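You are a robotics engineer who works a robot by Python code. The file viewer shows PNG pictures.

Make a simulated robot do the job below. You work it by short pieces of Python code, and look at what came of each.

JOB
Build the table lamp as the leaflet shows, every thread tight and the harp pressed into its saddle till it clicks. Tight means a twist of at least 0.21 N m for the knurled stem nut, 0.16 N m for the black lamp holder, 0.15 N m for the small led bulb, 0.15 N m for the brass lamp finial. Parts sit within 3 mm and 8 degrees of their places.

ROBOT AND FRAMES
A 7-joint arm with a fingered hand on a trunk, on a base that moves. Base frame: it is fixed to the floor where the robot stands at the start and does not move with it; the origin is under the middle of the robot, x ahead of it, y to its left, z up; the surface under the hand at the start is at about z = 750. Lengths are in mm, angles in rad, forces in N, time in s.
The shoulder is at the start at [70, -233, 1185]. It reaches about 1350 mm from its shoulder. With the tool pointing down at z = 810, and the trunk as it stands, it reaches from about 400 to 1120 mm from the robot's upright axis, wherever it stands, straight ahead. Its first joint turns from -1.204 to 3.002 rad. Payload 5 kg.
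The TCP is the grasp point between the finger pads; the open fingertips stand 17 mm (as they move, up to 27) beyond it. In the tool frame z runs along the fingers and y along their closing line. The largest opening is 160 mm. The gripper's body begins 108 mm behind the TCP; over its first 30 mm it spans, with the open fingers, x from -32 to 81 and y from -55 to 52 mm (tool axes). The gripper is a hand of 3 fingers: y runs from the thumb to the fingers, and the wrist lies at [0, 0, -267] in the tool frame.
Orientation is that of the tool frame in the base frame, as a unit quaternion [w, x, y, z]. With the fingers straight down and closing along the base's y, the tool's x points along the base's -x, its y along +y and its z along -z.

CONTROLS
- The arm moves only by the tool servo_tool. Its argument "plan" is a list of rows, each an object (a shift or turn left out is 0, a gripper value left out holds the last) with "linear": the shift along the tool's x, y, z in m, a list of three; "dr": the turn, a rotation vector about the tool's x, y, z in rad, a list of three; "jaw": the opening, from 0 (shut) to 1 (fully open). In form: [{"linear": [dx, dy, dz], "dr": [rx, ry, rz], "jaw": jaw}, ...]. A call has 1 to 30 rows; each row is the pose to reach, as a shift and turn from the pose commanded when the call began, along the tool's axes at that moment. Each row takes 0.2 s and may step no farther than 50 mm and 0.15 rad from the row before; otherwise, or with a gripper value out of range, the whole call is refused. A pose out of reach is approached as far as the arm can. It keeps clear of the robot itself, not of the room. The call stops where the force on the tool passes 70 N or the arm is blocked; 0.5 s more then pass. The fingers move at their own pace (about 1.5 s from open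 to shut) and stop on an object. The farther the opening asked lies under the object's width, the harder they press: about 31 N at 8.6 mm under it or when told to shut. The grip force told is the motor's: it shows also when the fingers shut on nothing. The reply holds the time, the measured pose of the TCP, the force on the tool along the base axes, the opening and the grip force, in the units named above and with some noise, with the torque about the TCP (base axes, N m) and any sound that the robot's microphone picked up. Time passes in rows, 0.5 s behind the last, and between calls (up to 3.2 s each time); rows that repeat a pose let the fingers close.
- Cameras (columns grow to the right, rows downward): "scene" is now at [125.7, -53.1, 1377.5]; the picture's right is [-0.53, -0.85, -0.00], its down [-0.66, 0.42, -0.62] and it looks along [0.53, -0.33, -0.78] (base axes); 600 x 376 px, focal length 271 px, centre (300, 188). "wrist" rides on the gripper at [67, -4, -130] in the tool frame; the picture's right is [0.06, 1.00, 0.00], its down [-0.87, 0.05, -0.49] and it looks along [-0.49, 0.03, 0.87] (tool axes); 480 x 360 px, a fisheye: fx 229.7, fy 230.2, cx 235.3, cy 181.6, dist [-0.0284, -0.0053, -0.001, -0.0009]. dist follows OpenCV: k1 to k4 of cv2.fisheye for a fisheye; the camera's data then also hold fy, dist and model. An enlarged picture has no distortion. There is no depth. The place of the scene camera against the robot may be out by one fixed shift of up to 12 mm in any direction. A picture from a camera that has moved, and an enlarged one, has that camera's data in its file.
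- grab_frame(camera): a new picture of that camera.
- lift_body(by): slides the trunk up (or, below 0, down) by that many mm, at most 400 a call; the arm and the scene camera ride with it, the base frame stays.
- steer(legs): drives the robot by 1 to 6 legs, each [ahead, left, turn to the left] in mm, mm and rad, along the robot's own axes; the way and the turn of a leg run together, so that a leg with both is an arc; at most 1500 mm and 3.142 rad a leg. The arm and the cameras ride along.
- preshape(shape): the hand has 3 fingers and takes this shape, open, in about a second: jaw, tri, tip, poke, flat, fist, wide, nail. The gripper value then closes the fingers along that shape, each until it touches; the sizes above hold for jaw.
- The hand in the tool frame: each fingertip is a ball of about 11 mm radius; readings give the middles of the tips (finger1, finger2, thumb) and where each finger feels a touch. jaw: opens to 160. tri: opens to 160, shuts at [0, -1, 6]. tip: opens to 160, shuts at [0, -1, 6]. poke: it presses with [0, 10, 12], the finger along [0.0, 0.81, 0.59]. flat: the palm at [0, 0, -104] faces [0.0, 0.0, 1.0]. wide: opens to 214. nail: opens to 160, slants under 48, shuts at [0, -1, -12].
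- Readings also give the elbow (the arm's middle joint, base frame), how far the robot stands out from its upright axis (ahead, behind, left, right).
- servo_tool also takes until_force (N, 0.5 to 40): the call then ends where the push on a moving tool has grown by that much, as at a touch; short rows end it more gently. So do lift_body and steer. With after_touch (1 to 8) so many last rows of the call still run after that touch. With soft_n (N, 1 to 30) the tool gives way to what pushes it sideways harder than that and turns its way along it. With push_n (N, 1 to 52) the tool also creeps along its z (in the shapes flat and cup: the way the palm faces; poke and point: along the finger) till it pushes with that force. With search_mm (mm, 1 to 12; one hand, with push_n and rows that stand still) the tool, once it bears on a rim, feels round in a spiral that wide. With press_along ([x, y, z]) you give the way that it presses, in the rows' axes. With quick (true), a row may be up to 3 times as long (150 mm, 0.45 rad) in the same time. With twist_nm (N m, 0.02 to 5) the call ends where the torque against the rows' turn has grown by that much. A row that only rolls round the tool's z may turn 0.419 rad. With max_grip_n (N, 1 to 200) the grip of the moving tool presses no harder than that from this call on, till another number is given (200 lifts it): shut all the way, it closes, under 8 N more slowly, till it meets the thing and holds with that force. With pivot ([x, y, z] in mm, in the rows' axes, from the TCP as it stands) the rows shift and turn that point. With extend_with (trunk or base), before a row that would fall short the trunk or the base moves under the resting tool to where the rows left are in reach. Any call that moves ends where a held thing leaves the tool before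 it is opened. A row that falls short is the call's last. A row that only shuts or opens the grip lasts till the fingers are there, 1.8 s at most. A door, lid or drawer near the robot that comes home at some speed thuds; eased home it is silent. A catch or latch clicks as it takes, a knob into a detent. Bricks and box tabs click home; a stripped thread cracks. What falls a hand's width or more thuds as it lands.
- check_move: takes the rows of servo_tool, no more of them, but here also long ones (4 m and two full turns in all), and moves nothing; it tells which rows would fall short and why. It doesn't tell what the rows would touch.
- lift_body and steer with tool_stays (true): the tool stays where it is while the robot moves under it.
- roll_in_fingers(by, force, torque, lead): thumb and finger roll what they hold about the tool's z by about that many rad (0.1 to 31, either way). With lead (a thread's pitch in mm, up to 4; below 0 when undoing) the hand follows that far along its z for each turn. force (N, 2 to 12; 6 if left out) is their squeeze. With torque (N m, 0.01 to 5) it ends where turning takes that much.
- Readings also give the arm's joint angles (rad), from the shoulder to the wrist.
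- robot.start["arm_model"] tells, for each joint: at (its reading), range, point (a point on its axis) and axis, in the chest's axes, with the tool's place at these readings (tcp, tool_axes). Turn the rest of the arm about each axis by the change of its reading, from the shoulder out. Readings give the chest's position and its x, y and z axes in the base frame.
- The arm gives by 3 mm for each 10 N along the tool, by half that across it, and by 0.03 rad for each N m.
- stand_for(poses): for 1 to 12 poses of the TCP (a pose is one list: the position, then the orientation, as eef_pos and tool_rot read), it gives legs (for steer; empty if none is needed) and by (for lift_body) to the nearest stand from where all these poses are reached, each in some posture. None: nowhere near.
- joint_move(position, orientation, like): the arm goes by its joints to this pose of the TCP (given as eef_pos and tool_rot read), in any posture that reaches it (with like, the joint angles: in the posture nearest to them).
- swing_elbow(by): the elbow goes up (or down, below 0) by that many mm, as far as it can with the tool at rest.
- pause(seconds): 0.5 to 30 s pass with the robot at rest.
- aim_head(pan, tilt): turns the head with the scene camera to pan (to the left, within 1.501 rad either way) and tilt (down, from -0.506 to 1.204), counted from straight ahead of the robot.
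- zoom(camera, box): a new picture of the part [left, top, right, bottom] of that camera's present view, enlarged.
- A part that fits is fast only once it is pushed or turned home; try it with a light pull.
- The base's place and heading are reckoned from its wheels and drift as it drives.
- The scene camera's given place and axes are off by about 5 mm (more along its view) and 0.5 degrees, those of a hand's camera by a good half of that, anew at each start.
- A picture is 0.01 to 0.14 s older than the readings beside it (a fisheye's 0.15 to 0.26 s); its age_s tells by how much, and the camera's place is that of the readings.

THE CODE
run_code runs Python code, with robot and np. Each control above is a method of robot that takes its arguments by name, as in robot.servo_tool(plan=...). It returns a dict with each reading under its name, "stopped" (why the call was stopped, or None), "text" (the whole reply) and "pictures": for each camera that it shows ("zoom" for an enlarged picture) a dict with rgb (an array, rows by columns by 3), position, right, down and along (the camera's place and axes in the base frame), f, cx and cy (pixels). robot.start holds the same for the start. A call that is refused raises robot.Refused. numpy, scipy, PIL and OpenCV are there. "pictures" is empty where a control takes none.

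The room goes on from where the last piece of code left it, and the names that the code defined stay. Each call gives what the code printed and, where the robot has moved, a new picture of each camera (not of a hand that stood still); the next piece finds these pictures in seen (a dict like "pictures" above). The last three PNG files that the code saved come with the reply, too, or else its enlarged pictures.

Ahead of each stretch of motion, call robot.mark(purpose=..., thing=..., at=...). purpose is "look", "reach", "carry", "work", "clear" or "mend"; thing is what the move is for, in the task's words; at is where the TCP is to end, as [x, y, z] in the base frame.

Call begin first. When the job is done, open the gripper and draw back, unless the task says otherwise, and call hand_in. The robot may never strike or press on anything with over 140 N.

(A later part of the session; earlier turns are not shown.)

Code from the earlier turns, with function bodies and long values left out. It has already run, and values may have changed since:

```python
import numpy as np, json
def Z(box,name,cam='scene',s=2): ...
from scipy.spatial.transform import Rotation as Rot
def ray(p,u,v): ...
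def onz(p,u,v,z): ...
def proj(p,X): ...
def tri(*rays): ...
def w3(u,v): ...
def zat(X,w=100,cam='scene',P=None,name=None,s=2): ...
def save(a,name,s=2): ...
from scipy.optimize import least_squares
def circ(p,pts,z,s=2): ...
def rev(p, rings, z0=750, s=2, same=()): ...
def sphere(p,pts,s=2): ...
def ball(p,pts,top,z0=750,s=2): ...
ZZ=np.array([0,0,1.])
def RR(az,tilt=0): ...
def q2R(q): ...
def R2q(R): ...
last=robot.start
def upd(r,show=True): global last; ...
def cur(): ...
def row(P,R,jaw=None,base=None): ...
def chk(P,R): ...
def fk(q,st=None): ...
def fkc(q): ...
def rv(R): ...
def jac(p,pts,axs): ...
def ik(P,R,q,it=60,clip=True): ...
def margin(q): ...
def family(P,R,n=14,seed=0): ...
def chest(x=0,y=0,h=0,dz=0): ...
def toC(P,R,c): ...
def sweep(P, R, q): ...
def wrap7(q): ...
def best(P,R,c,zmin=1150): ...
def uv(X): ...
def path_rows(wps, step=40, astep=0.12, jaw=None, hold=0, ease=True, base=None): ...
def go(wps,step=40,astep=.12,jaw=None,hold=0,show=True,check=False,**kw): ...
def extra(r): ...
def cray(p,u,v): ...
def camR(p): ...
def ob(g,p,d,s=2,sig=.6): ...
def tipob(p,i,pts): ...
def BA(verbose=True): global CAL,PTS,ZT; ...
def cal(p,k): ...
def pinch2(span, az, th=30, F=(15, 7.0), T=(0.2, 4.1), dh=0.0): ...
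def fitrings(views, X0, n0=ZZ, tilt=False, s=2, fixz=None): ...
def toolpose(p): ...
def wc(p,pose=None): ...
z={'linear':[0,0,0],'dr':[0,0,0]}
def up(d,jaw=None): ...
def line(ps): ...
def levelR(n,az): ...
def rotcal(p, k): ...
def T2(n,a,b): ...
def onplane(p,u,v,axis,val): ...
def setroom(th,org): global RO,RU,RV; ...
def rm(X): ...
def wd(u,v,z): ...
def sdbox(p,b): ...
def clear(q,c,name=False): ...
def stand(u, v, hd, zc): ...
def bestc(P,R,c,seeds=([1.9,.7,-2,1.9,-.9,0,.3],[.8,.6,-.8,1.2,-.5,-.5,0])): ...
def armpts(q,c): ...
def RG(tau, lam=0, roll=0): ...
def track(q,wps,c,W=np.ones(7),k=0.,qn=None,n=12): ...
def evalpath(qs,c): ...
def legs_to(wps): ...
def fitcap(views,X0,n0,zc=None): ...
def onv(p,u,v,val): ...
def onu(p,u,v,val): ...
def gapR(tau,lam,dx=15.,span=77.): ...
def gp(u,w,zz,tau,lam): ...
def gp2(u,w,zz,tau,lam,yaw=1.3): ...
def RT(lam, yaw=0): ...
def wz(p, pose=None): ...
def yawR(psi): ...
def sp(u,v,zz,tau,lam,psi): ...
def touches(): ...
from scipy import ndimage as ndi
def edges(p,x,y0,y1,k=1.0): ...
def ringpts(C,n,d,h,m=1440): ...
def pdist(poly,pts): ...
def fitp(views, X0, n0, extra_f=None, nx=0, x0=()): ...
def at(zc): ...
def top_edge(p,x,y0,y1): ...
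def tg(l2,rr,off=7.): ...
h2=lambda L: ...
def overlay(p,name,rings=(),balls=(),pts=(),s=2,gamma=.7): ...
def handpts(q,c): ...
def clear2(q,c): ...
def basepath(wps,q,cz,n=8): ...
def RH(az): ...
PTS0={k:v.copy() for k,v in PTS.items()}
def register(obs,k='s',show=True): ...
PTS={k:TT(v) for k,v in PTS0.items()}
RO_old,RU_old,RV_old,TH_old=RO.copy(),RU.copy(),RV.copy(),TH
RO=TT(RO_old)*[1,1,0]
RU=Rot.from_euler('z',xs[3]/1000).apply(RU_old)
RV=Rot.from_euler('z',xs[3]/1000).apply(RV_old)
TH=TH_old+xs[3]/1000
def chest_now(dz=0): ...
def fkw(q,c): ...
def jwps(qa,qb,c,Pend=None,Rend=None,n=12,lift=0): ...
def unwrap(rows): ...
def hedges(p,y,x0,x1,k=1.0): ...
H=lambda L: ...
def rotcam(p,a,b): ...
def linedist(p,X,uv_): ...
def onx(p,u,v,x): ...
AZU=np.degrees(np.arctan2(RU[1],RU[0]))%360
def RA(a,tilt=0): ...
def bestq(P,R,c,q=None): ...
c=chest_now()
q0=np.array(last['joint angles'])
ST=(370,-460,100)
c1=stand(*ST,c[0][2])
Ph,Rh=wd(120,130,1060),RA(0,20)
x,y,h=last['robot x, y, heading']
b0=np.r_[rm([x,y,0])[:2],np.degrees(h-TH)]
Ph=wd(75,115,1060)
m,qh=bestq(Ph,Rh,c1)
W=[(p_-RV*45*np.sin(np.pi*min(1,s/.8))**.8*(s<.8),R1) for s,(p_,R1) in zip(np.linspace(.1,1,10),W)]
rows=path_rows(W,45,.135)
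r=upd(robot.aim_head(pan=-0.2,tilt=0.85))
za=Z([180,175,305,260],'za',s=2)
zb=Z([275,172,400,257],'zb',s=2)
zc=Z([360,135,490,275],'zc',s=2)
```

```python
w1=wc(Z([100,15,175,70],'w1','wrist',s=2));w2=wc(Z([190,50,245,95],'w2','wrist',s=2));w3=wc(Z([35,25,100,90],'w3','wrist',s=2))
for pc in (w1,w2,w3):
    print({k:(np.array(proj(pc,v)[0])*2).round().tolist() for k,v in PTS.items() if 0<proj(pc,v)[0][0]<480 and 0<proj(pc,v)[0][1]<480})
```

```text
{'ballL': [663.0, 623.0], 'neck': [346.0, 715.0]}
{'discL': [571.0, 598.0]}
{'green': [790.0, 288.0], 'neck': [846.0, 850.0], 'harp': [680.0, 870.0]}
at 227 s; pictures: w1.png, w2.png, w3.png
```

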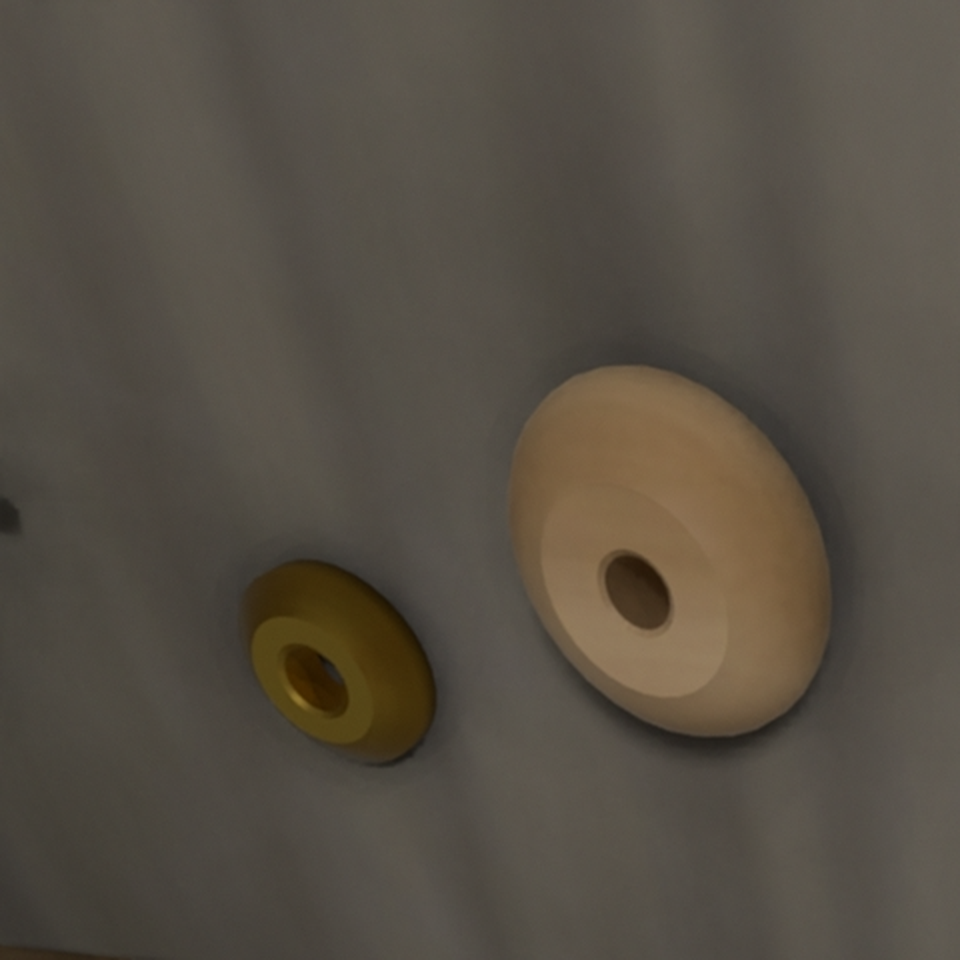

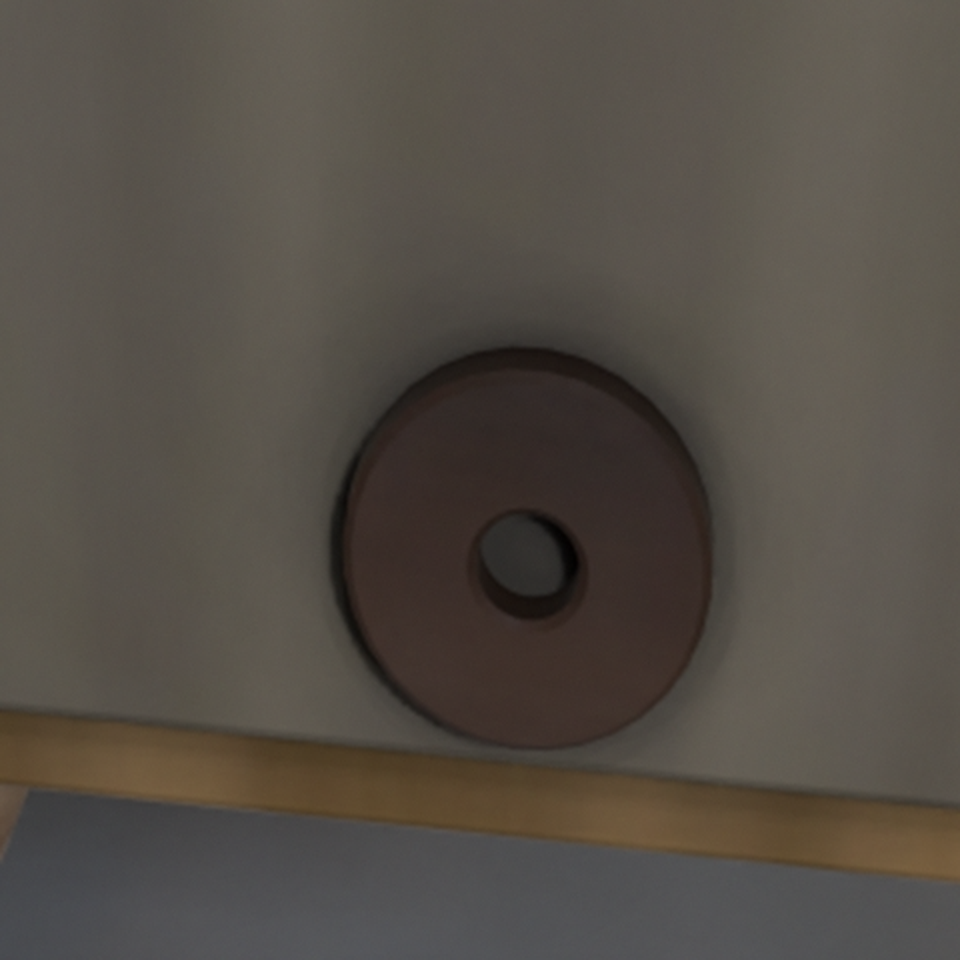

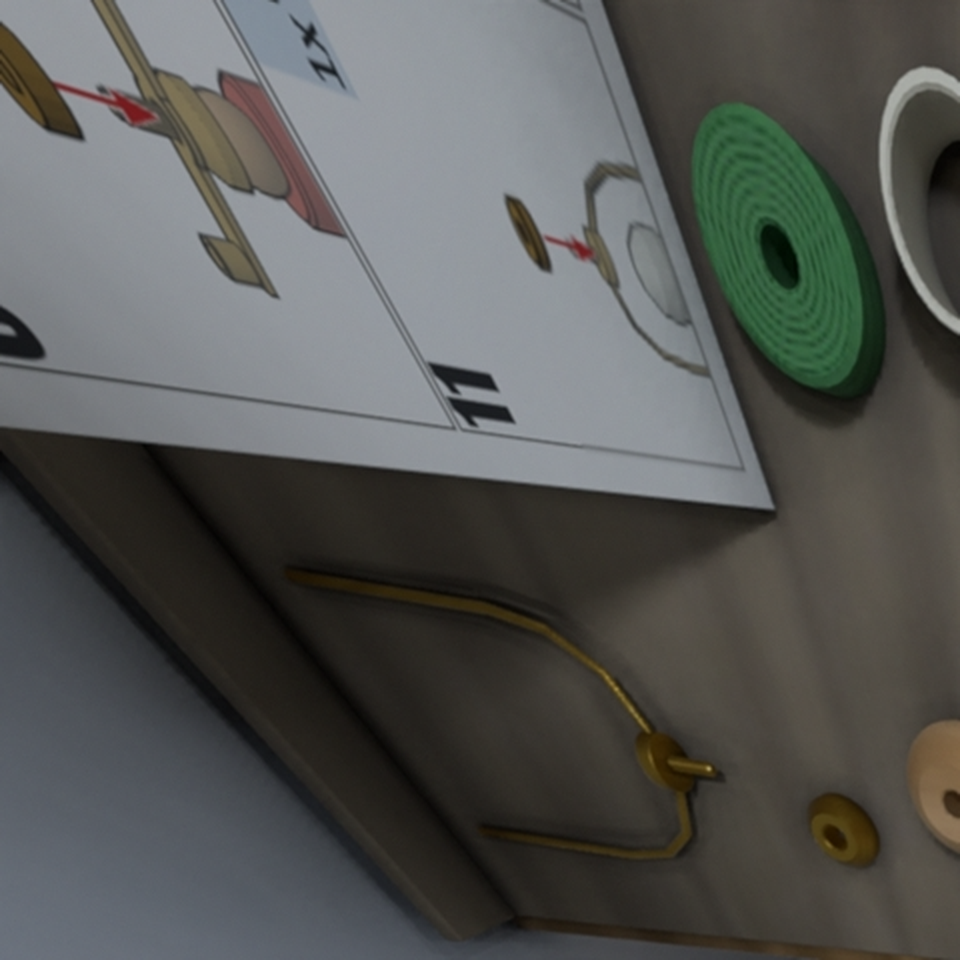

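```python
obsS=[(za,{'ballL':(390,291),'cupA':(644.5,556),'cupB':(867,660),'discL':(145,616),'green':(760,278),'neck':(376,176),'nut':(1054.5,573),'red':(964.5,368),'sad':(758,625),'sleeve':(771,394)}),
     (zb,{'ballM':(1088,441),'discM':(907,319),'nut':(214,600),'red':(124,395),'top':(651,86)}),
     (zc,{'ballM':(426,467),'ballS':(727,384),'blue':(531,436),'disc3':(789,663),'discM':(317,392),'holder':(668,155),'hub':(487,89),'washer':(666,299)})]
xs,TS=register(obsS)
obsW=[(w1,{'ballL':(635.5,591),'neck':(312,680)}),(w2,{'discL':(528,569)}),(w3,{'green':(779,256),'neck':(834,836)})]
xw,TW=register(obsW,'w')
for k in ('ballL','discL','neck','top'):print(k,TS(PTS0[k]),TW(PTS0[k]))
for p_,d in obsW:
    for k,u in d.items():print(k,onz(p_,u[0]/2-.25,u[1]/2-.25,PTS0[k][2])-TS(PTS0[k]))
HARP3=w3
```

```text
shift [12.71  0.47 -0.43 15.39] rms px 0.4 {}
shift [10.39  1.92  0.2   9.23] rms px 0.35 {}
ballL [824.7  -43.6  808.68] [823.82 -44.18 809.31]
discL [792.35  95.92 769.06] [792.34  95.53 769.69]
neck [904.44 -81.02 777.96] [903.33 -82.1  778.59]
top [ 496.18 -279.5  1019.1 ] [ 493.86 -278.06 1019.73]
ballL [-0.73 -0.49  0.43]
neck [-0.8  -1.04  0.43]
discL [ 0.07 -0.4   0.43]
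green [-1.96 -0.1   0.43]
neck [-1.46 -1.26  0.43]
at 227 s; pictures: none, as the robot has not moved
```

```python
def adopt(TF,dxy=(0,0,0)):
    global PTS,RO,RU,RV,TH,AZU
    PTS={k:TF(v)+np.array(dxy,float) for k,v in PTS0.items()}
    RO=TF(RO_old)*[1,1,0]+np.array(dxy,float)*[1,1,0];RU=TF(RO_old+RU_old)-TF(RO_old);RV=TF(RO_old+RV_old)-TF(RO_old);TH=np.arctan2(RU[1],RU[0]);AZU=np.degrees(TH)%360
adopt(TS,(-.7,-.5,.43));print(AZU,rm(PTS['top']))
ZT=762.4
Rg=RA(0,25);Cb=np.r_[PTS['ballL'][:2],ZT+23.3];Pg=Cb-Rg@np.array([0,.5,5.5])
robot.mark(purpose='reach',thing='large ball',at=[float(v) for v in Pg])
r=go([(Pg-Rg[:,2]*75+[0,0,15],Rg),(Pg,Rg)],step=35,check=True);extra(r)
wb_=wc(Z([170,110,310,230],'z1','wrist',s=2))
```

```text
226.32813316396508 [ 488.49  190.65 1019.53]
t 230.7 stop None pos [825.4, -45.5, 792.4] az 226.7 tilt 24.9 roll 0.1 F [-0.6, -0.1, 0.1] T [-0.04, 0.01, -0.05] gap 73.5 grip 0.1
     {'fingertips': [[15.5, 47.6, 5.7], [-15.2, 47.6, 6.8], [0.4, -49.2, 3.7]], 'joint angles': [1.571, 0.262, -2.14, 1.614, -0.569, -0.007, -0.054], 'elbow': [437.6, -375.1, 1352.4], "joints allow a turn about the tool's z of": [3.491, -3.142]}
["joints allow a turn about the tool's z of: [3.491, -3.142]"]
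at 231 s; pictures: scene, wrist, z1.png
```

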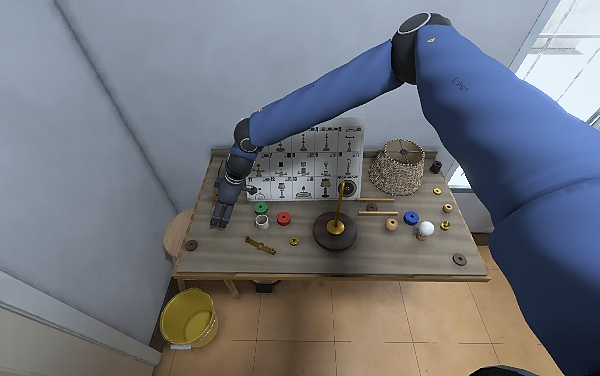

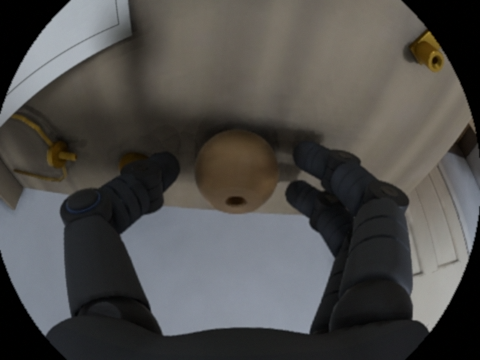

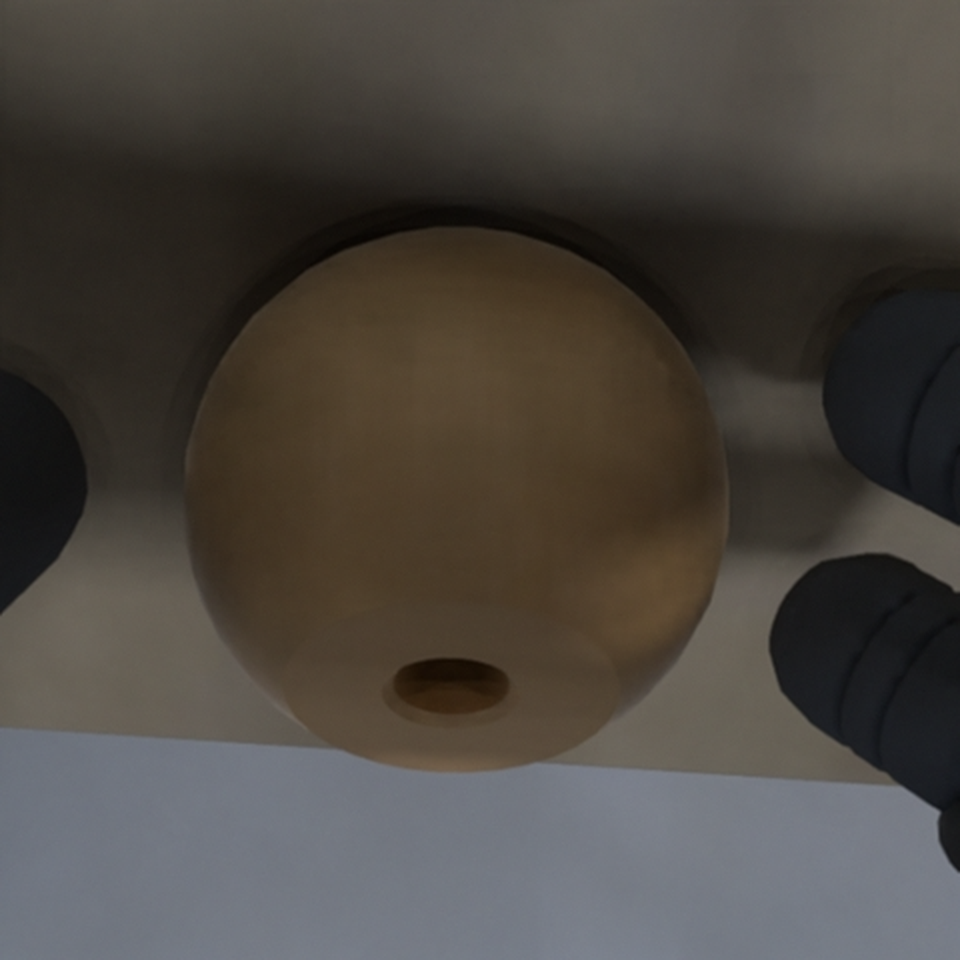

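```python
def sil(p,Cc,rad):
    v=Cc-p['position'];D=np.linalg.norm(v);v=v/D
    return ringpts(Cc-v*rad*rad/D,v,2*rad*np.sqrt(1-(rad/D)**2),0,360)
def fitball(p,outl,rings,C0,n0,rad,fixz=None,freeR=False):
    # rings: (diam,height above centre,pixels)
    def ef(Cc,n_,xx):
        o=pdist(proj(p,sil(p,Cc,xx[0] if freeR else rad)),np.array(outl))
        return list(o)+([(Cc[2]-fixz)*5] if fixz else [])
    return fitp([(p,rings)],C0,n0,extra_f=ef,x0=(rad,32,23.3) if freeR else ())
outl=H([(455,226),(330,257),(240,326),(186,480),(201,590),(252,680),(590,259),(680,345),(729,495),(705,610),(660,682)])
fl=H([(286,690),(620,690),(450,772),(450,601),(350,751),(560,749)])
P,R=cur()
C,n,xx,e=fitball(wb_,outl,[(32,23.3,fl)],Cb,ZZ,28.25);print(R.T@(C-P),C-Cb,n*100,e)
C,n,xx,e=fitball(wb_,outl,[(lambda x:x[1],lambda x:x[2],fl)],Cb,ZZ,28.25,fixz=Cb[2],freeR=True);print(R.T@(C-P),C-Cb,n*100,xx,e)
```

```text
[-0.7   0.87  7.14] [3.27 1.85 0.52] [  0.11   0.99 100.  ] 1.81
[-1.03  0.9   7.87] [ 3.66  2.31 -0.  ] [ -0.05   0.81 100.  ] [28.38 32.11 23.53] 1.78
at 231 s; pictures: none, as the robot has not moved
```

```python
def close(d=(0,0,0),jaw=0.,grip=12,n=4,**kw):
    dd=dict(linear=[float(v)/1000 for v in d],dr=[0,0,0],jaw=float(jaw))
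    r=upd(robot.servo_tool(plan=[dict(dd) for _ in range(n)],max_grip_n=grip,**kw));return r
r=close((-.8,.3,1.4),36/160,12,n=5)
assert all(t is not None for t in last['touch']) and last['gripper_force']>6
P,R=cur();Ct=np.array([0,.5,5.9])
STEM=PTS['top'].copy()
Ph=STEM+[0,0,23.3+14]-Rg@Ct
robot.mark(purpose='carry',thing='large ball',at=[float(v) for v in np.r_[Ph[:2],828]])
r=go([(P+[0,0,45],Rg),(wd(230,225,985),Rg),(Ph+[0,0,18]-RU*60,Rg),(Ph,Rg)],step=40,check=True);extra(r)
wb_=wc(Z([160,75,320,230],'z1','wrist',s=2))
sA=zat(STEM+[0,0,10],70,P=rotcal(robot.grab_frame(camera='scene')['pictures']['scene'],'s'),name='sA')
```

```text
t 231.9 stop None pos [826.4, -44.7, 789.9] az 226.7 tilt 24.9 roll 0.1 F [0.4, 0.0, 0.7] T [0.0, -0.01, 0.0] gap 49.2 grip 12.0
     {'mean force': [-0.03, 0.27, -0.03], 'fingertips': [[15.3, 35.1, 5.8], [-14.8, 35.1, 6.1], [0.0, -35.0, 3.6]], 'touch': [[12.8, 27.1, 6.1], [-11.0, 27.0, 5.7], [1.2, -26.2, 4.6]], 'joint angles': [1.569, 0.26, -2.14, 1.613, -0.567, -0.007, -0.054], 'elbow': [436.7, -375.4, 1352.4], "joints allow a turn about the tool's z of": [3.491, -3.142]}
t 235.5 stop None pos [491.1, -282.4, 1061.7] az 226.1 tilt 25.0 roll 0.1 F [0.1, 0.4, -1.3] T [-0.01, 0.01, 0.0] gap 48.4 grip 12.1
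     {'fingertips': [[15.3, 35.1, 5.8], [-14.9, 33.9, 6.0], [0.0, -35.0, 3.6]], 'touch': [[12.3, 27.3, 6.1], [-11.0, 27.2, 5.0], [1.3, -26.0, 5.3]], 'joint angles': [2.059, 1.098, -2.14, 2.236, -0.915, 0.206, -0.234], 'elbow': [-9.1, -529.6, 1485.8], "joints allow a turn about the tool's z of": [3.142, -2.793]}
['touch: [[12.3, 27.3, 6.1], [-11.0, 27.2, 5.0], [1.3, -26.0, 5.3]]', "joints allow a turn about the tool's z of: [3.142, -2.793]"]
at 235 s; pictures: scene, wrist, z1.png, sA.png
```

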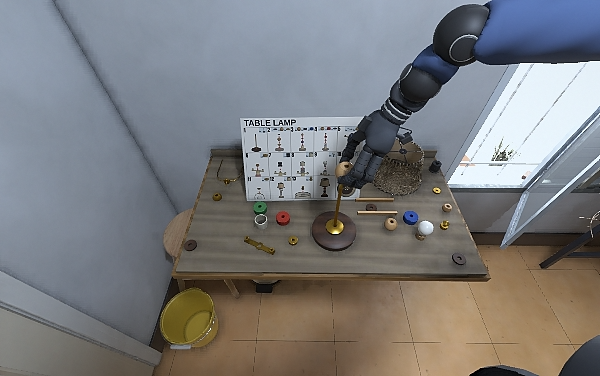

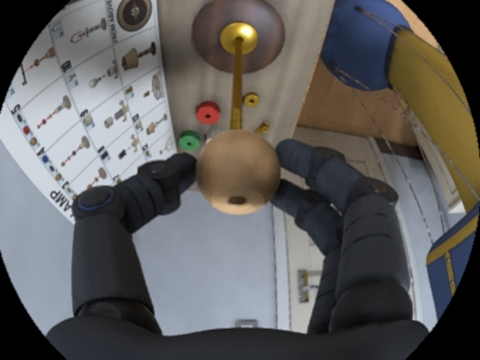

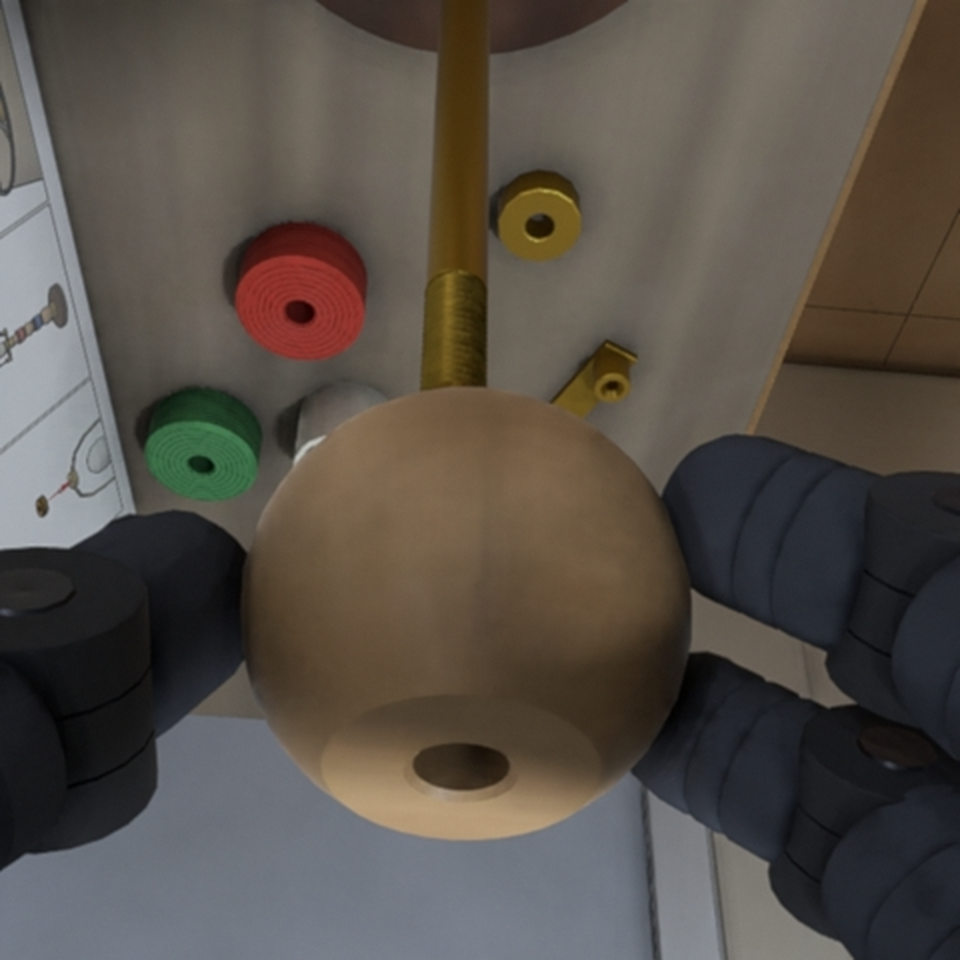

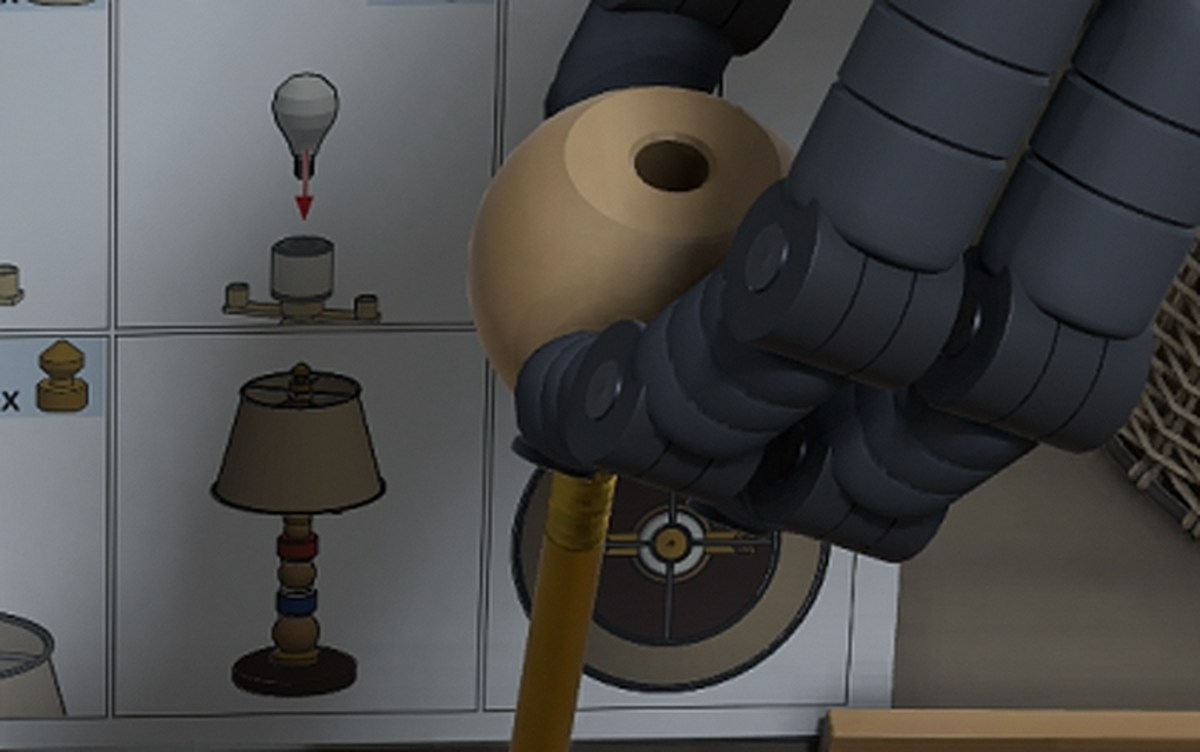

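```python
def stemline(p,S,depths,rad=4.95,win=5,show=False):
    # centre points of the stem found in picture p near its predicted place
    im=ndi.gaussian_filter(p['rgb'].astype(float),(.8,.8,0));out=[]
    for dz in depths:
        X=np.r_[S[:2],S[2]-dz];v=X-p['position'];m=np.cross(v,ZZ);m/=np.linalg.norm(m)
        ss=np.arange(-rad-win,rad+win,.05)
        prof=0
        for e in(-2,-1,0,1,2):
            uv_=proj(p,X+ZZ*e+np.outer(ss,m))
            prof=prof+np.stack([ndi.map_coordinates(im[...,k],[uv_[:,1],uv_[:,0]],order=1,mode='nearest') for k in range(3)],1)/5
        if uv_.min()<0 or uv_[:,0].max()>im.shape[1] or uv_[:,1].max()>im.shape[0]:continue
        # brass: little blue
        sig=prof[:,2]/(prof[:,0]+prof[:,1]+5)*2;g=np.gradient(sig);k=int(2*rad/.05);best_=(-1,)
        for w_ in range(k-16,k+12):
            sc_=np.minimum(-g[:-w_],g[w_:]);i=sc_.argmax()
            if sc_[i]>best_[0]:best_=(sc_[i],i,w_)
        s0=(ss[best_[1]]+ss[best_[1]+best_[2]])/2
        if show:print('  depth',dz,'off',round(s0,2),'width',round(best_[2]*.05,2),'score',round(best_[0],3))
        out.append(tuple(proj(p,X+m*s0)[0]))
    return out
def align(wp,wrings,sp_,srings,wst,sst,C0,n0,S0,wsil=None,ssil=None,nprior=None,x0=()):
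    n0=np.array(n0,float);a=np.cross(n0,[.3,.8,.1]);a/=np.linalg.norm(a);b=np.cross(n0,a)
    def N(x):n_=n0+x[3]*a+x[4]*b;return n_/np.linalg.norm(n_)
    def f(x):
        n_=N(x);s_=rotcam(sp_,x[7],x[8]);S_=np.r_[x[5:7],0];out=[]
        for p,rings,sl,wt_ in((wp,wrings,wsil,1.),(s_,srings,ssil,1.)):
            for d,h,pts in rings:
                d=d(x[9:]) if callable(d) else d;h=h(x[9:]) if callable(h) else h
                out+=pdist(proj(p,ringpts(x[:3],n_,d,h,360)),np.array(pts))
            if sl:out+=pdist(proj(p,sil(p,x[:3]+n_*sl[1],sl[0])),np.array(sl[2]))
        out+=[linedist(wp,S_,u)*3 for u in wst]+[linedist(s_,S_,u)*3 for u in sst]
        out+=[x[7]*.02,x[8]*.02]
        if nprior:out+=[x[3]*nprior,x[4]*nprior]
        return out
    r=least_squares(f,np.r_[C0,0,0,S0[:2],0,0,x0],x_scale=np.r_[1,1,1,.02,.02,1,1,1,1,np.ones(len(x0))])
    print('res',np.round(r.fun,1),'scene rot',r.x[7:9].round(1),r.x[9:].round(2))
    return r.x[:3],N(r.x),np.r_[r.x[5:7],S0[2]]
P,R=cur();sc=rotcal(sA,'s')
wst=stemline(wb_,STEM,(40,55,70,90),show=True);sst=stemline(sc,STEM,(45,55,65,72),show=True)
wo=H([(465,387),(380,403),(300,455),(255,530),(242,610),(262,700),(310,775),(560,406),(640,464),(680,540),(691,620),(675,697),(630,776)])
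wf_=H([(321,768),(600,770),(460,694),(465,839),(380,822),(550,823)]);wh=H([(412,765),(510,767),(461,743),(461,790)])
so=H([(469,270),(481,200),(520,141),(560,112),(490,355),(513,390)]);sf=H([(565,150),(660,86),(600,101),(740,108),(780,160),(680,237),(600,212)]);sh=H([(634,163),(710,167),(672,139),(672,191)])
hole=(lambda x:x[0],22.4)
C,n,S=align(wb_,[(32,23.3,wf_),(*hole,wh)],sc,[(32,23.3,sf),(*hole,sh)],wst,sst,P+R@Ct,ZZ,STEM,wsil=(28.25,0,wo),ssil=(28.25,0,so),x0=(11,))
print('ball in tool',R.T@(C-P),'n',n*100,'stem',S,'stem - bottom hole',S-(C-23.3*n))
```

```text
depth 40 off -1.1 width 9.1 score 0.016
  depth 55 off -1.02 width 9.15 score 0.015
  depth 70 off -1.3 width 9.1 score 0.015
  depth 90 off -1.17 width 9.25 score 0.017
  depth 45 off 0.55 width 9.7 score 0.019
  depth 55 off 0.1 width 9.1 score 0.02
  depth 65 off -0.05 width 9.1 score 0.037
  depth 72 off -0.05 width 9.1 score 0.035
res [-0.9  0.  -1.2 -0.9 -0.1  0.1 -0.4 -0.3  0.9  0.2 -0.6  0.   1.4  0.4 -0.8 -1.9 -0.4 -0.1  0.8 -0.6 -1.  -0.8  2.4  0.2 -0.2  0.   0.4  0.6 -0.5
 -0.4 -0.2  0.2  0.3 -0.2 -0.6  0.7  0.7 -0.3 -1.1 -1.  -0.2 -0.4  0.5  0.1 -1.3  0.1  0.6  0.7 -0.  -0.1] scene rot [-0.5 -3.5] [11.22]
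ball in tool [-0.02  1.95  5.98] n [ 1.15 -0.57 99.99] stem [ 496.56 -277.05 1019.53] stem - bottom hole [  5.38   2.02 -13.47]
at 235 s; pictures: none, as the robot has not moved
```

```python
def insert(C,n,S,hb,zend,uf=5,gap=5,fix=True,extra_d=3,slow=5,**kw):
    # C: reference point on the part's axis, hb: its height over the part's bottom; zend: where the bottom is to end
    P,R=cur();Ct=R.T@(C-P)
    Rn=Rot.from_rotvec(np.cross(n,ZZ)).as_matrix()@R if fix else R
    at=lambda zb:np.array([S[0],S[1],zb+hb])-Rn@Ct
    z0=(C-hb*n)[2];zt=S[2]
    zs=[]
    if z0>zt+gap+1:zs+=[zt+gap]
    else:zs+=[z0]
    zs+=[z_ for z_ in (zt+2,zt,zt-2,zt-4.5,zt-8) if zend+slow<z_<zs[0]]
    while zs[-1]-30>zend+slow:zs.append(zs[-1]-25)
    zs+=list(np.arange(min(zend+slow,zs[-1]-1.5),zend-extra_d-.01,-1.5))
    rows=[row(at(z_),Rn) for z_ in zs]
    t=robot.check_move(plan=rows)['text']
    assert 'every row is in reach' in t,t
    r=upd(robot.servo_tool(plan=rows,until_force=uf,**kw))
    P,R=cur();print('rows',len(rows),'bottom z',round((P+R@Ct)[2]-hb,1),'want',zend)
    return Ct
Ct=insert(C,n,S,23.3,801.8);STEM=S.copy()
```

```text
t 238.6 stop stopped in row 8: the force on the tool changed by as much as was asked; the commanded pose now lies on the row's line, as far along as the tool got pos [497.3, -278.2, 1020.1] az 226.3 tilt 25.0 roll -0.6 F [-0.9, -3.8, 0.1] T [-0.06, 0.01, 0.0] gap 48.5 grip 12.2
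     {'fingertips': [[15.8, 33.7, 5.7], [-14.9, 33.9, 6.0], [0.0, -35.0, 3.6]], 'touch': [[11.3, 27.9, 5.3], [-10.6, 27.9, 6.0], [1.3, -25.9, 5.0]], 'joint angles': [1.979, 1.082, -2.145, 2.225, -0.871, 0.129, -0.264], 'elbow': [6.9, -532.2, 1471.1], "joints allow a turn about the tool's z of": [3.316, -2.793], 'stopped in row 8': "the force on the tool changed by as much as was asked; the commanded pose now lies on the row's line, as far along as the tool got"}
rows 19 bottom z 991.4 want 801.8
at 239 s; pictures: scene, wrist
```

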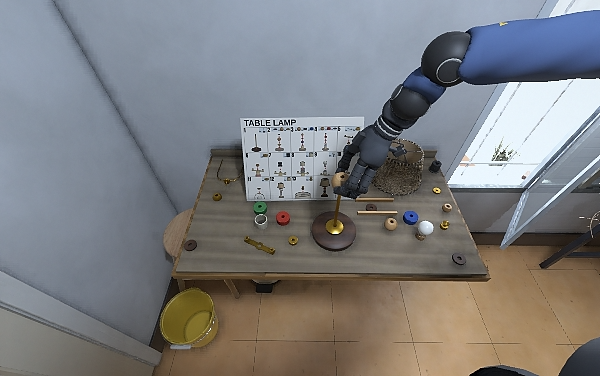

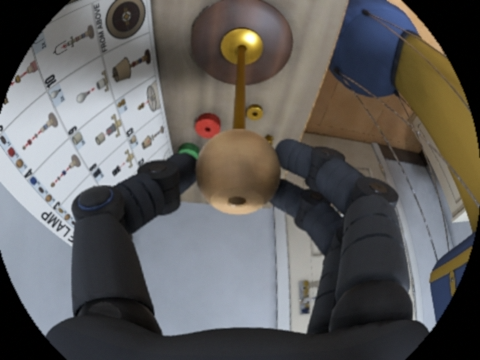

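```python
wb_=wc(Z([160,20,320,230],'z1','wrist',s=2))
sA=zat(STEM-[0,0,30],90,P=rotcal(seen['scene'],'s'),name='sA');sc=rotcam(rotcal(sA,'s'),-.5,-3.5)
P,R=cur();C=P+R@Ct;print('ball - stem',C[:2]-STEM[:2])
wst=stemline(wb_,STEM,(70,90,120,150,180,200),show=True);sst=stemline(sc,STEM,(70,85,100,115),show=True)
```

```text
ball - stem [1.13 1.99]
  depth 70 off 0.55 width 9.1 score 0.011
  depth 90 off 0.45 width 9.1 score 0.016
  depth 120 off 0.7 width 9.1 score 0.009
  depth 150 off 0.65 width 9.1 score 0.011
  depth 180 off 0.85 width 9.1 score 0.005
  depth 200 off 0.35 width 9.1 score 0.004
  depth 70 off -0.75 width 9.1 score 0.029
  depth 85 off -0.8 width 9.1 score 0.016
  depth 100 off -0.95 width 9.1 score 0.02
  depth 115 off -0.85 width 9.1 score 0.021
at 239 s; pictures: z1.png, sA.png
```

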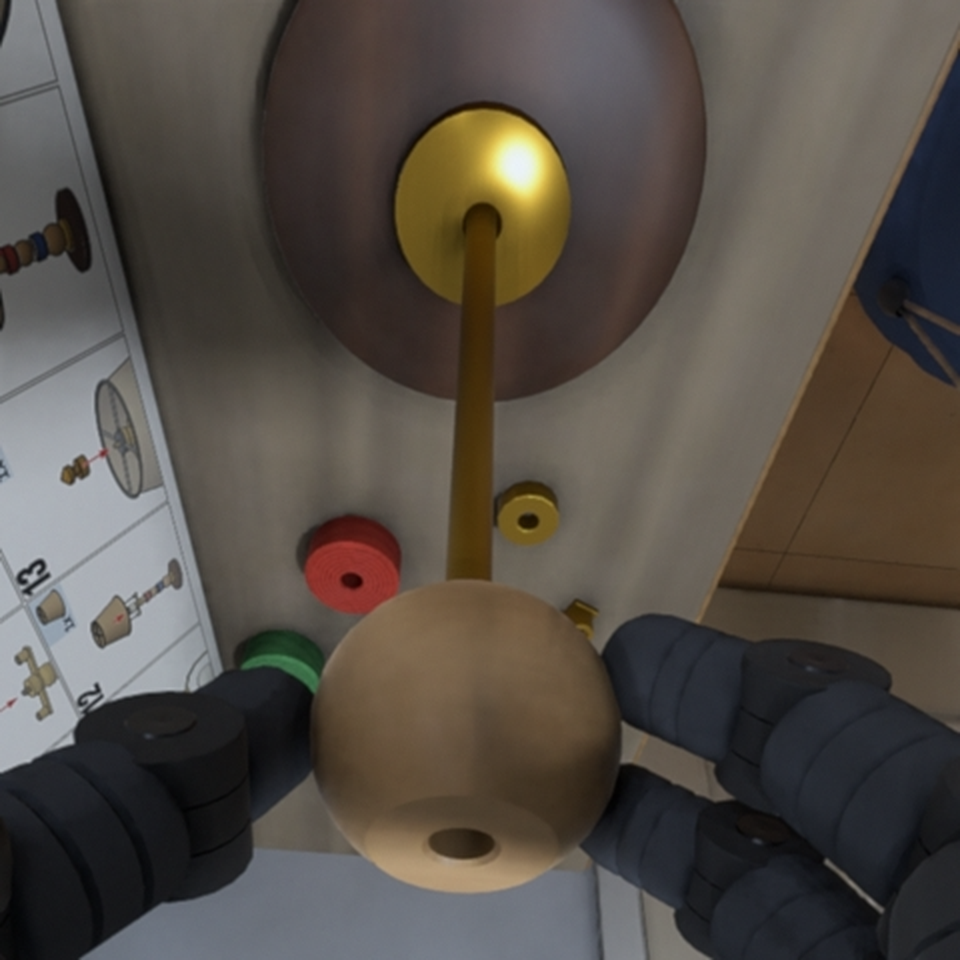

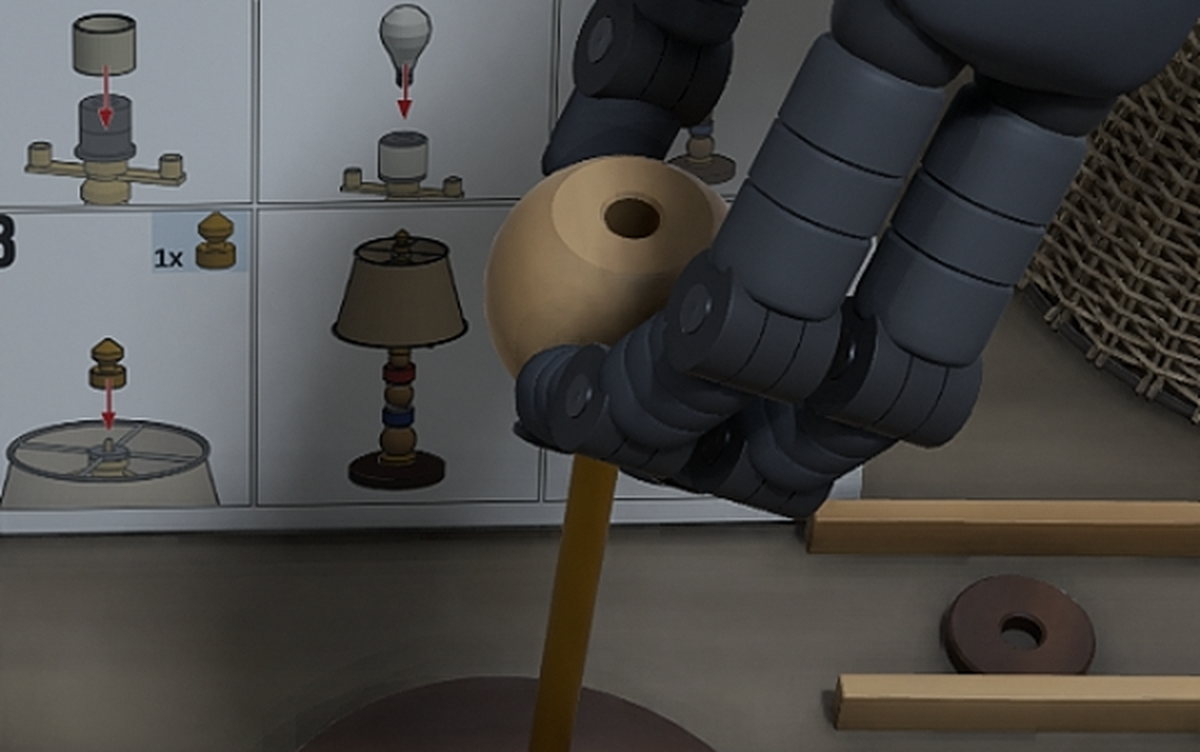

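```python
def slide(dxy,Ct,hb,zend,uf=5,slow=5,extra_d=3,**kw):
    P,R=cur();z0=(P+R@Ct)[2]-hb;d=np.r_[dxy,0]
    zs=[z0-1]
    while zs[-1]-30>zend+slow:zs.append(zs[-1]-25)
    zs+=list(np.arange(min(zend+slow,zs[-1]-1.5),zend-extra_d-.01,-1.5))
    rows=[row(P+d+[0,0,z_-z0],R) for z_ in zs]
    r=upd(robot.servo_tool(plan=rows,until_force=uf,**kw))
    P,R=cur();print('rows',len(rows),'bottom z',round((P+R@Ct)[2]-hb,1),'want',zend,'xy off',(P+R@Ct)[:2]-STEM[:2])
slide((-.6,-1.3),Ct,23.3,801.8,uf=7)
```

```text
t 247.9 stop stopped in row 14: the force on the tool changed by as much as was asked; the commanded pose now lies on the row's line, as far along as the tool got pos [497.3, -280.1, 832.1] az 226.3 tilt 25.0 roll -0.6 F [-0.7, -1.2, 1.8] T [-0.04, 0.0, 0.02] gap 48.9 grip 12.3
     {'fingertips': [[15.4, 35.5, 6.4], [-14.9, 33.9, 6.0], [0.0, -35.0, 3.6]], 'touch': [[12.3, 27.3, 6.2], [-10.7, 26.8, 6.5], [1.0, -25.3, 5.5]], 'joint angles': [1.632, 1.023, -2.169, 2.079, -0.665, -0.058, -0.459], 'elbow': [54.6, -541.3, 1371.2], "joints allow a turn about the tool's z of": [3.491, -2.618], 'stopped in row 14': "the force on the tool changed by as much as was asked; the commanded pose now lies on the row's line, as far along as the tool got"}
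rows 14 bottom z 803.4 want 801.8 xy off [1.13 0.09]
at 248 s; pictures: scene, wrist
```

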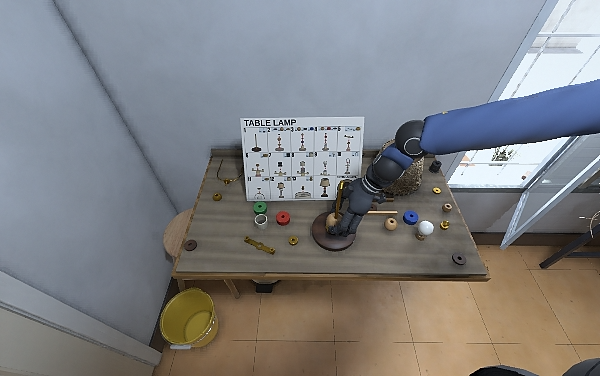

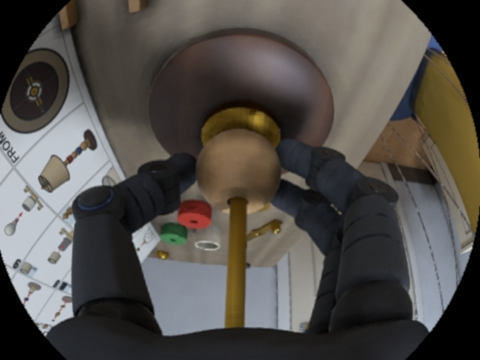

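```python
P,R=cur()
robot.mark(purpose='clear',thing='large ball',at=[float(v) for v in P+RU*70+[0,0,30]])
r=upd(robot.preshape(shape='nail'))
Rg=RA(0,0);D3=np.r_[PTS['disc3'][:2],ZT+22]
robot.mark(purpose='reach',thing='dark disc',at=[float(v) for v in np.r_[D3[:2],ZT+2]])
P,R=cur()
r=go([(P+RU*55+[0,0,25],R),(wd(680,135,905),RA(0,14)),(wd(850,85,875),RA(0,2)),(D3,Rg)],step=40,jaw=48/160,check=True);extra(r)
wb_=wc(Z([160,100,320,230],'z1','wrist',s=2))
```

```text
t 248.8 stop None pos [497.4, -280.4, 830.0] az 226.2 tilt 25.0 roll -0.5 F [-0.8, 0.0, -0.5] T [0.01, 0.0, -0.03] gap 159.5 grip 0.0
     {'fingertips': [[14.8, 86.6, 8.2], [-15.1, 87.8, 7.2], [-0.2, -89.5, 6.3]], 'joint angles': [1.632, 1.023, -2.169, 2.079, -0.663, -0.058, -0.459], 'elbow': [52.9, -542.0, 1369.1]}
t 252.2 stop None pos [147.8, -483.2, 782.6] az 226.4 tilt 0.4 roll -0.3 F [0.0, -0.5, 0.0] T [0.0, -0.04, 0.01] gap 48.5 grip 0.1
     {'fingertips': [[15.1, 35.0, -11.4], [-15.7, 35.2, -12.2], [-0.8, -35.7, -12.5]], 'joint angles': [1.587, 1.543, -2.149, 2.072, -1.061, -0.262, -0.929], 'elbow': [-225.6, -473.1, 1353.4], "joints allow a turn about the tool's z of": [3.84, -1.92]}
["joints allow a turn about the tool's z of: [3.84, -1.92]"]
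at 252 s; pictures: scene, wrist, z1.png
```

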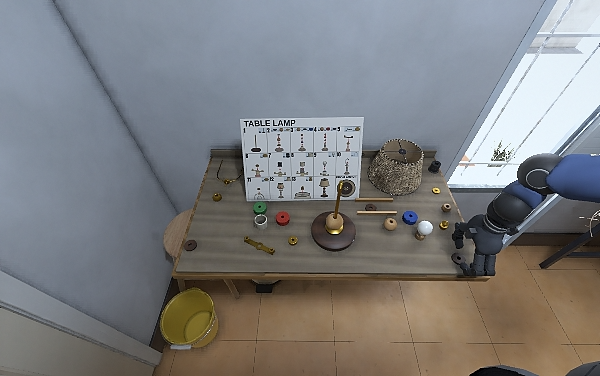

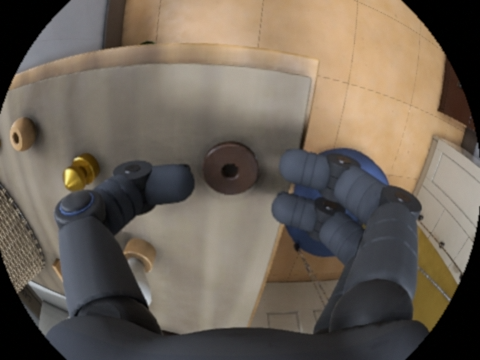

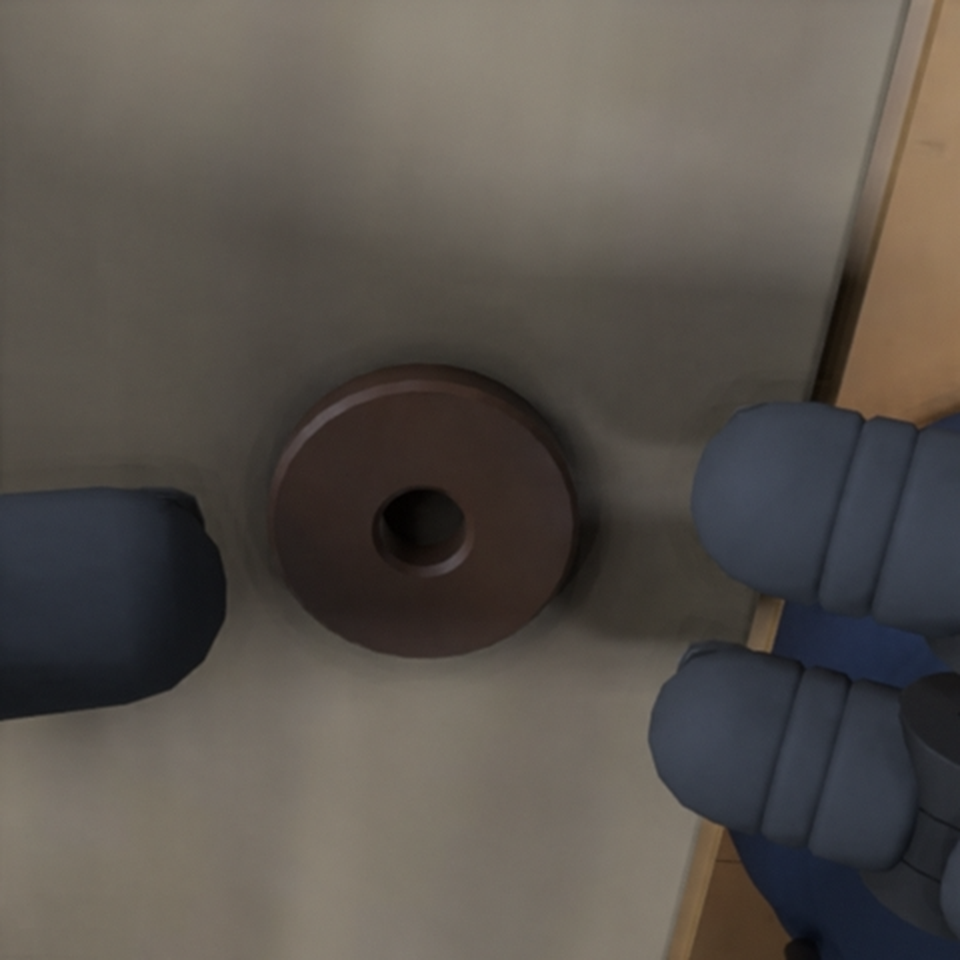

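```python
P,R=cur()
X=onz(wb_,424/2-.25,531/2-.25,ZT+6);print('disc',X,X-PTS['disc3'],R.T@(X-P))
print([np.linalg.norm(onz(wb_,u/2-.25,v/2-.25,ZT+5)[:2]-X[:2]).round(2) for u,v in[(272,520),(578,525),(425,657)]])
def nailpick(X,Rg,grip=5,push=3,zs=None):
    zs=ZT if zs is None else zs
    Pt=np.r_[X[:2],zs+5.5]
    r=go([(Pt,Rg)],step=8)
    r=upd(robot.servo_tool(plan=[dict(z)]*5,push_n=push));extra(r)
    return r
r=nailpick(X,RA(0,0))
wb_=wc(Z([160,110,320,240],'z1','wrist',s=2))
```

```text
disc [ 153.38 -482.11  768.4 ] [ 4.4   3.63 -0.55] [-4.55 -3.22 14.25]
[np.float64(19.79), np.float64(20.03), np.float64(20.14)]
t 253.3 stop None pos [153.3, -482.8, 767.8] az 226.4 tilt -0.2 roll -0.2 F [0.9, -0.5, 0.3] T [-0.01, 0.01, 0.0] gap 48.5 grip 0.1
     {'fingertips': [[15.1, 35.0, -11.4], [-15.7, 35.2, -12.2], [-0.8, -35.7, -12.5]], 'joint angles': [1.562, 1.511, -2.157, 2.058, -1.031, -0.276, -0.916], 'elbow': [-211.9, -481.1, 1349.6], "joints allow a turn about the tool's z of": [3.84, -2.094]}
t 254.8 stop None pos [154.2, -483.1, 764.5] az 226.4 tilt -0.2 roll -0.2 F [0.1, -0.1, -0.6] T [0.01, 0.0, 0.02] gap 48.5 grip 0.0
     {'mean force': [0.0, 0.06, -0.22], 'fingertips': [[15.1, 35.0, -11.4], [-15.7, 35.2, -12.2], [-0.8, -35.7, -12.5]], 'joint angles': [1.553, 1.506, -2.161, 2.051, -1.019, -0.278, -0.92], 'elbow': [-208.8, -482.3, 1350.9], "joints allow a turn about the tool's z of": [3.84, -2.094]}
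['mean force: [0.0, 0.06, -0.22]', "joints allow a turn about the tool's z of: [3.84, -2.094]"]
at 255 s; pictures: scene, wrist, z1.png
```

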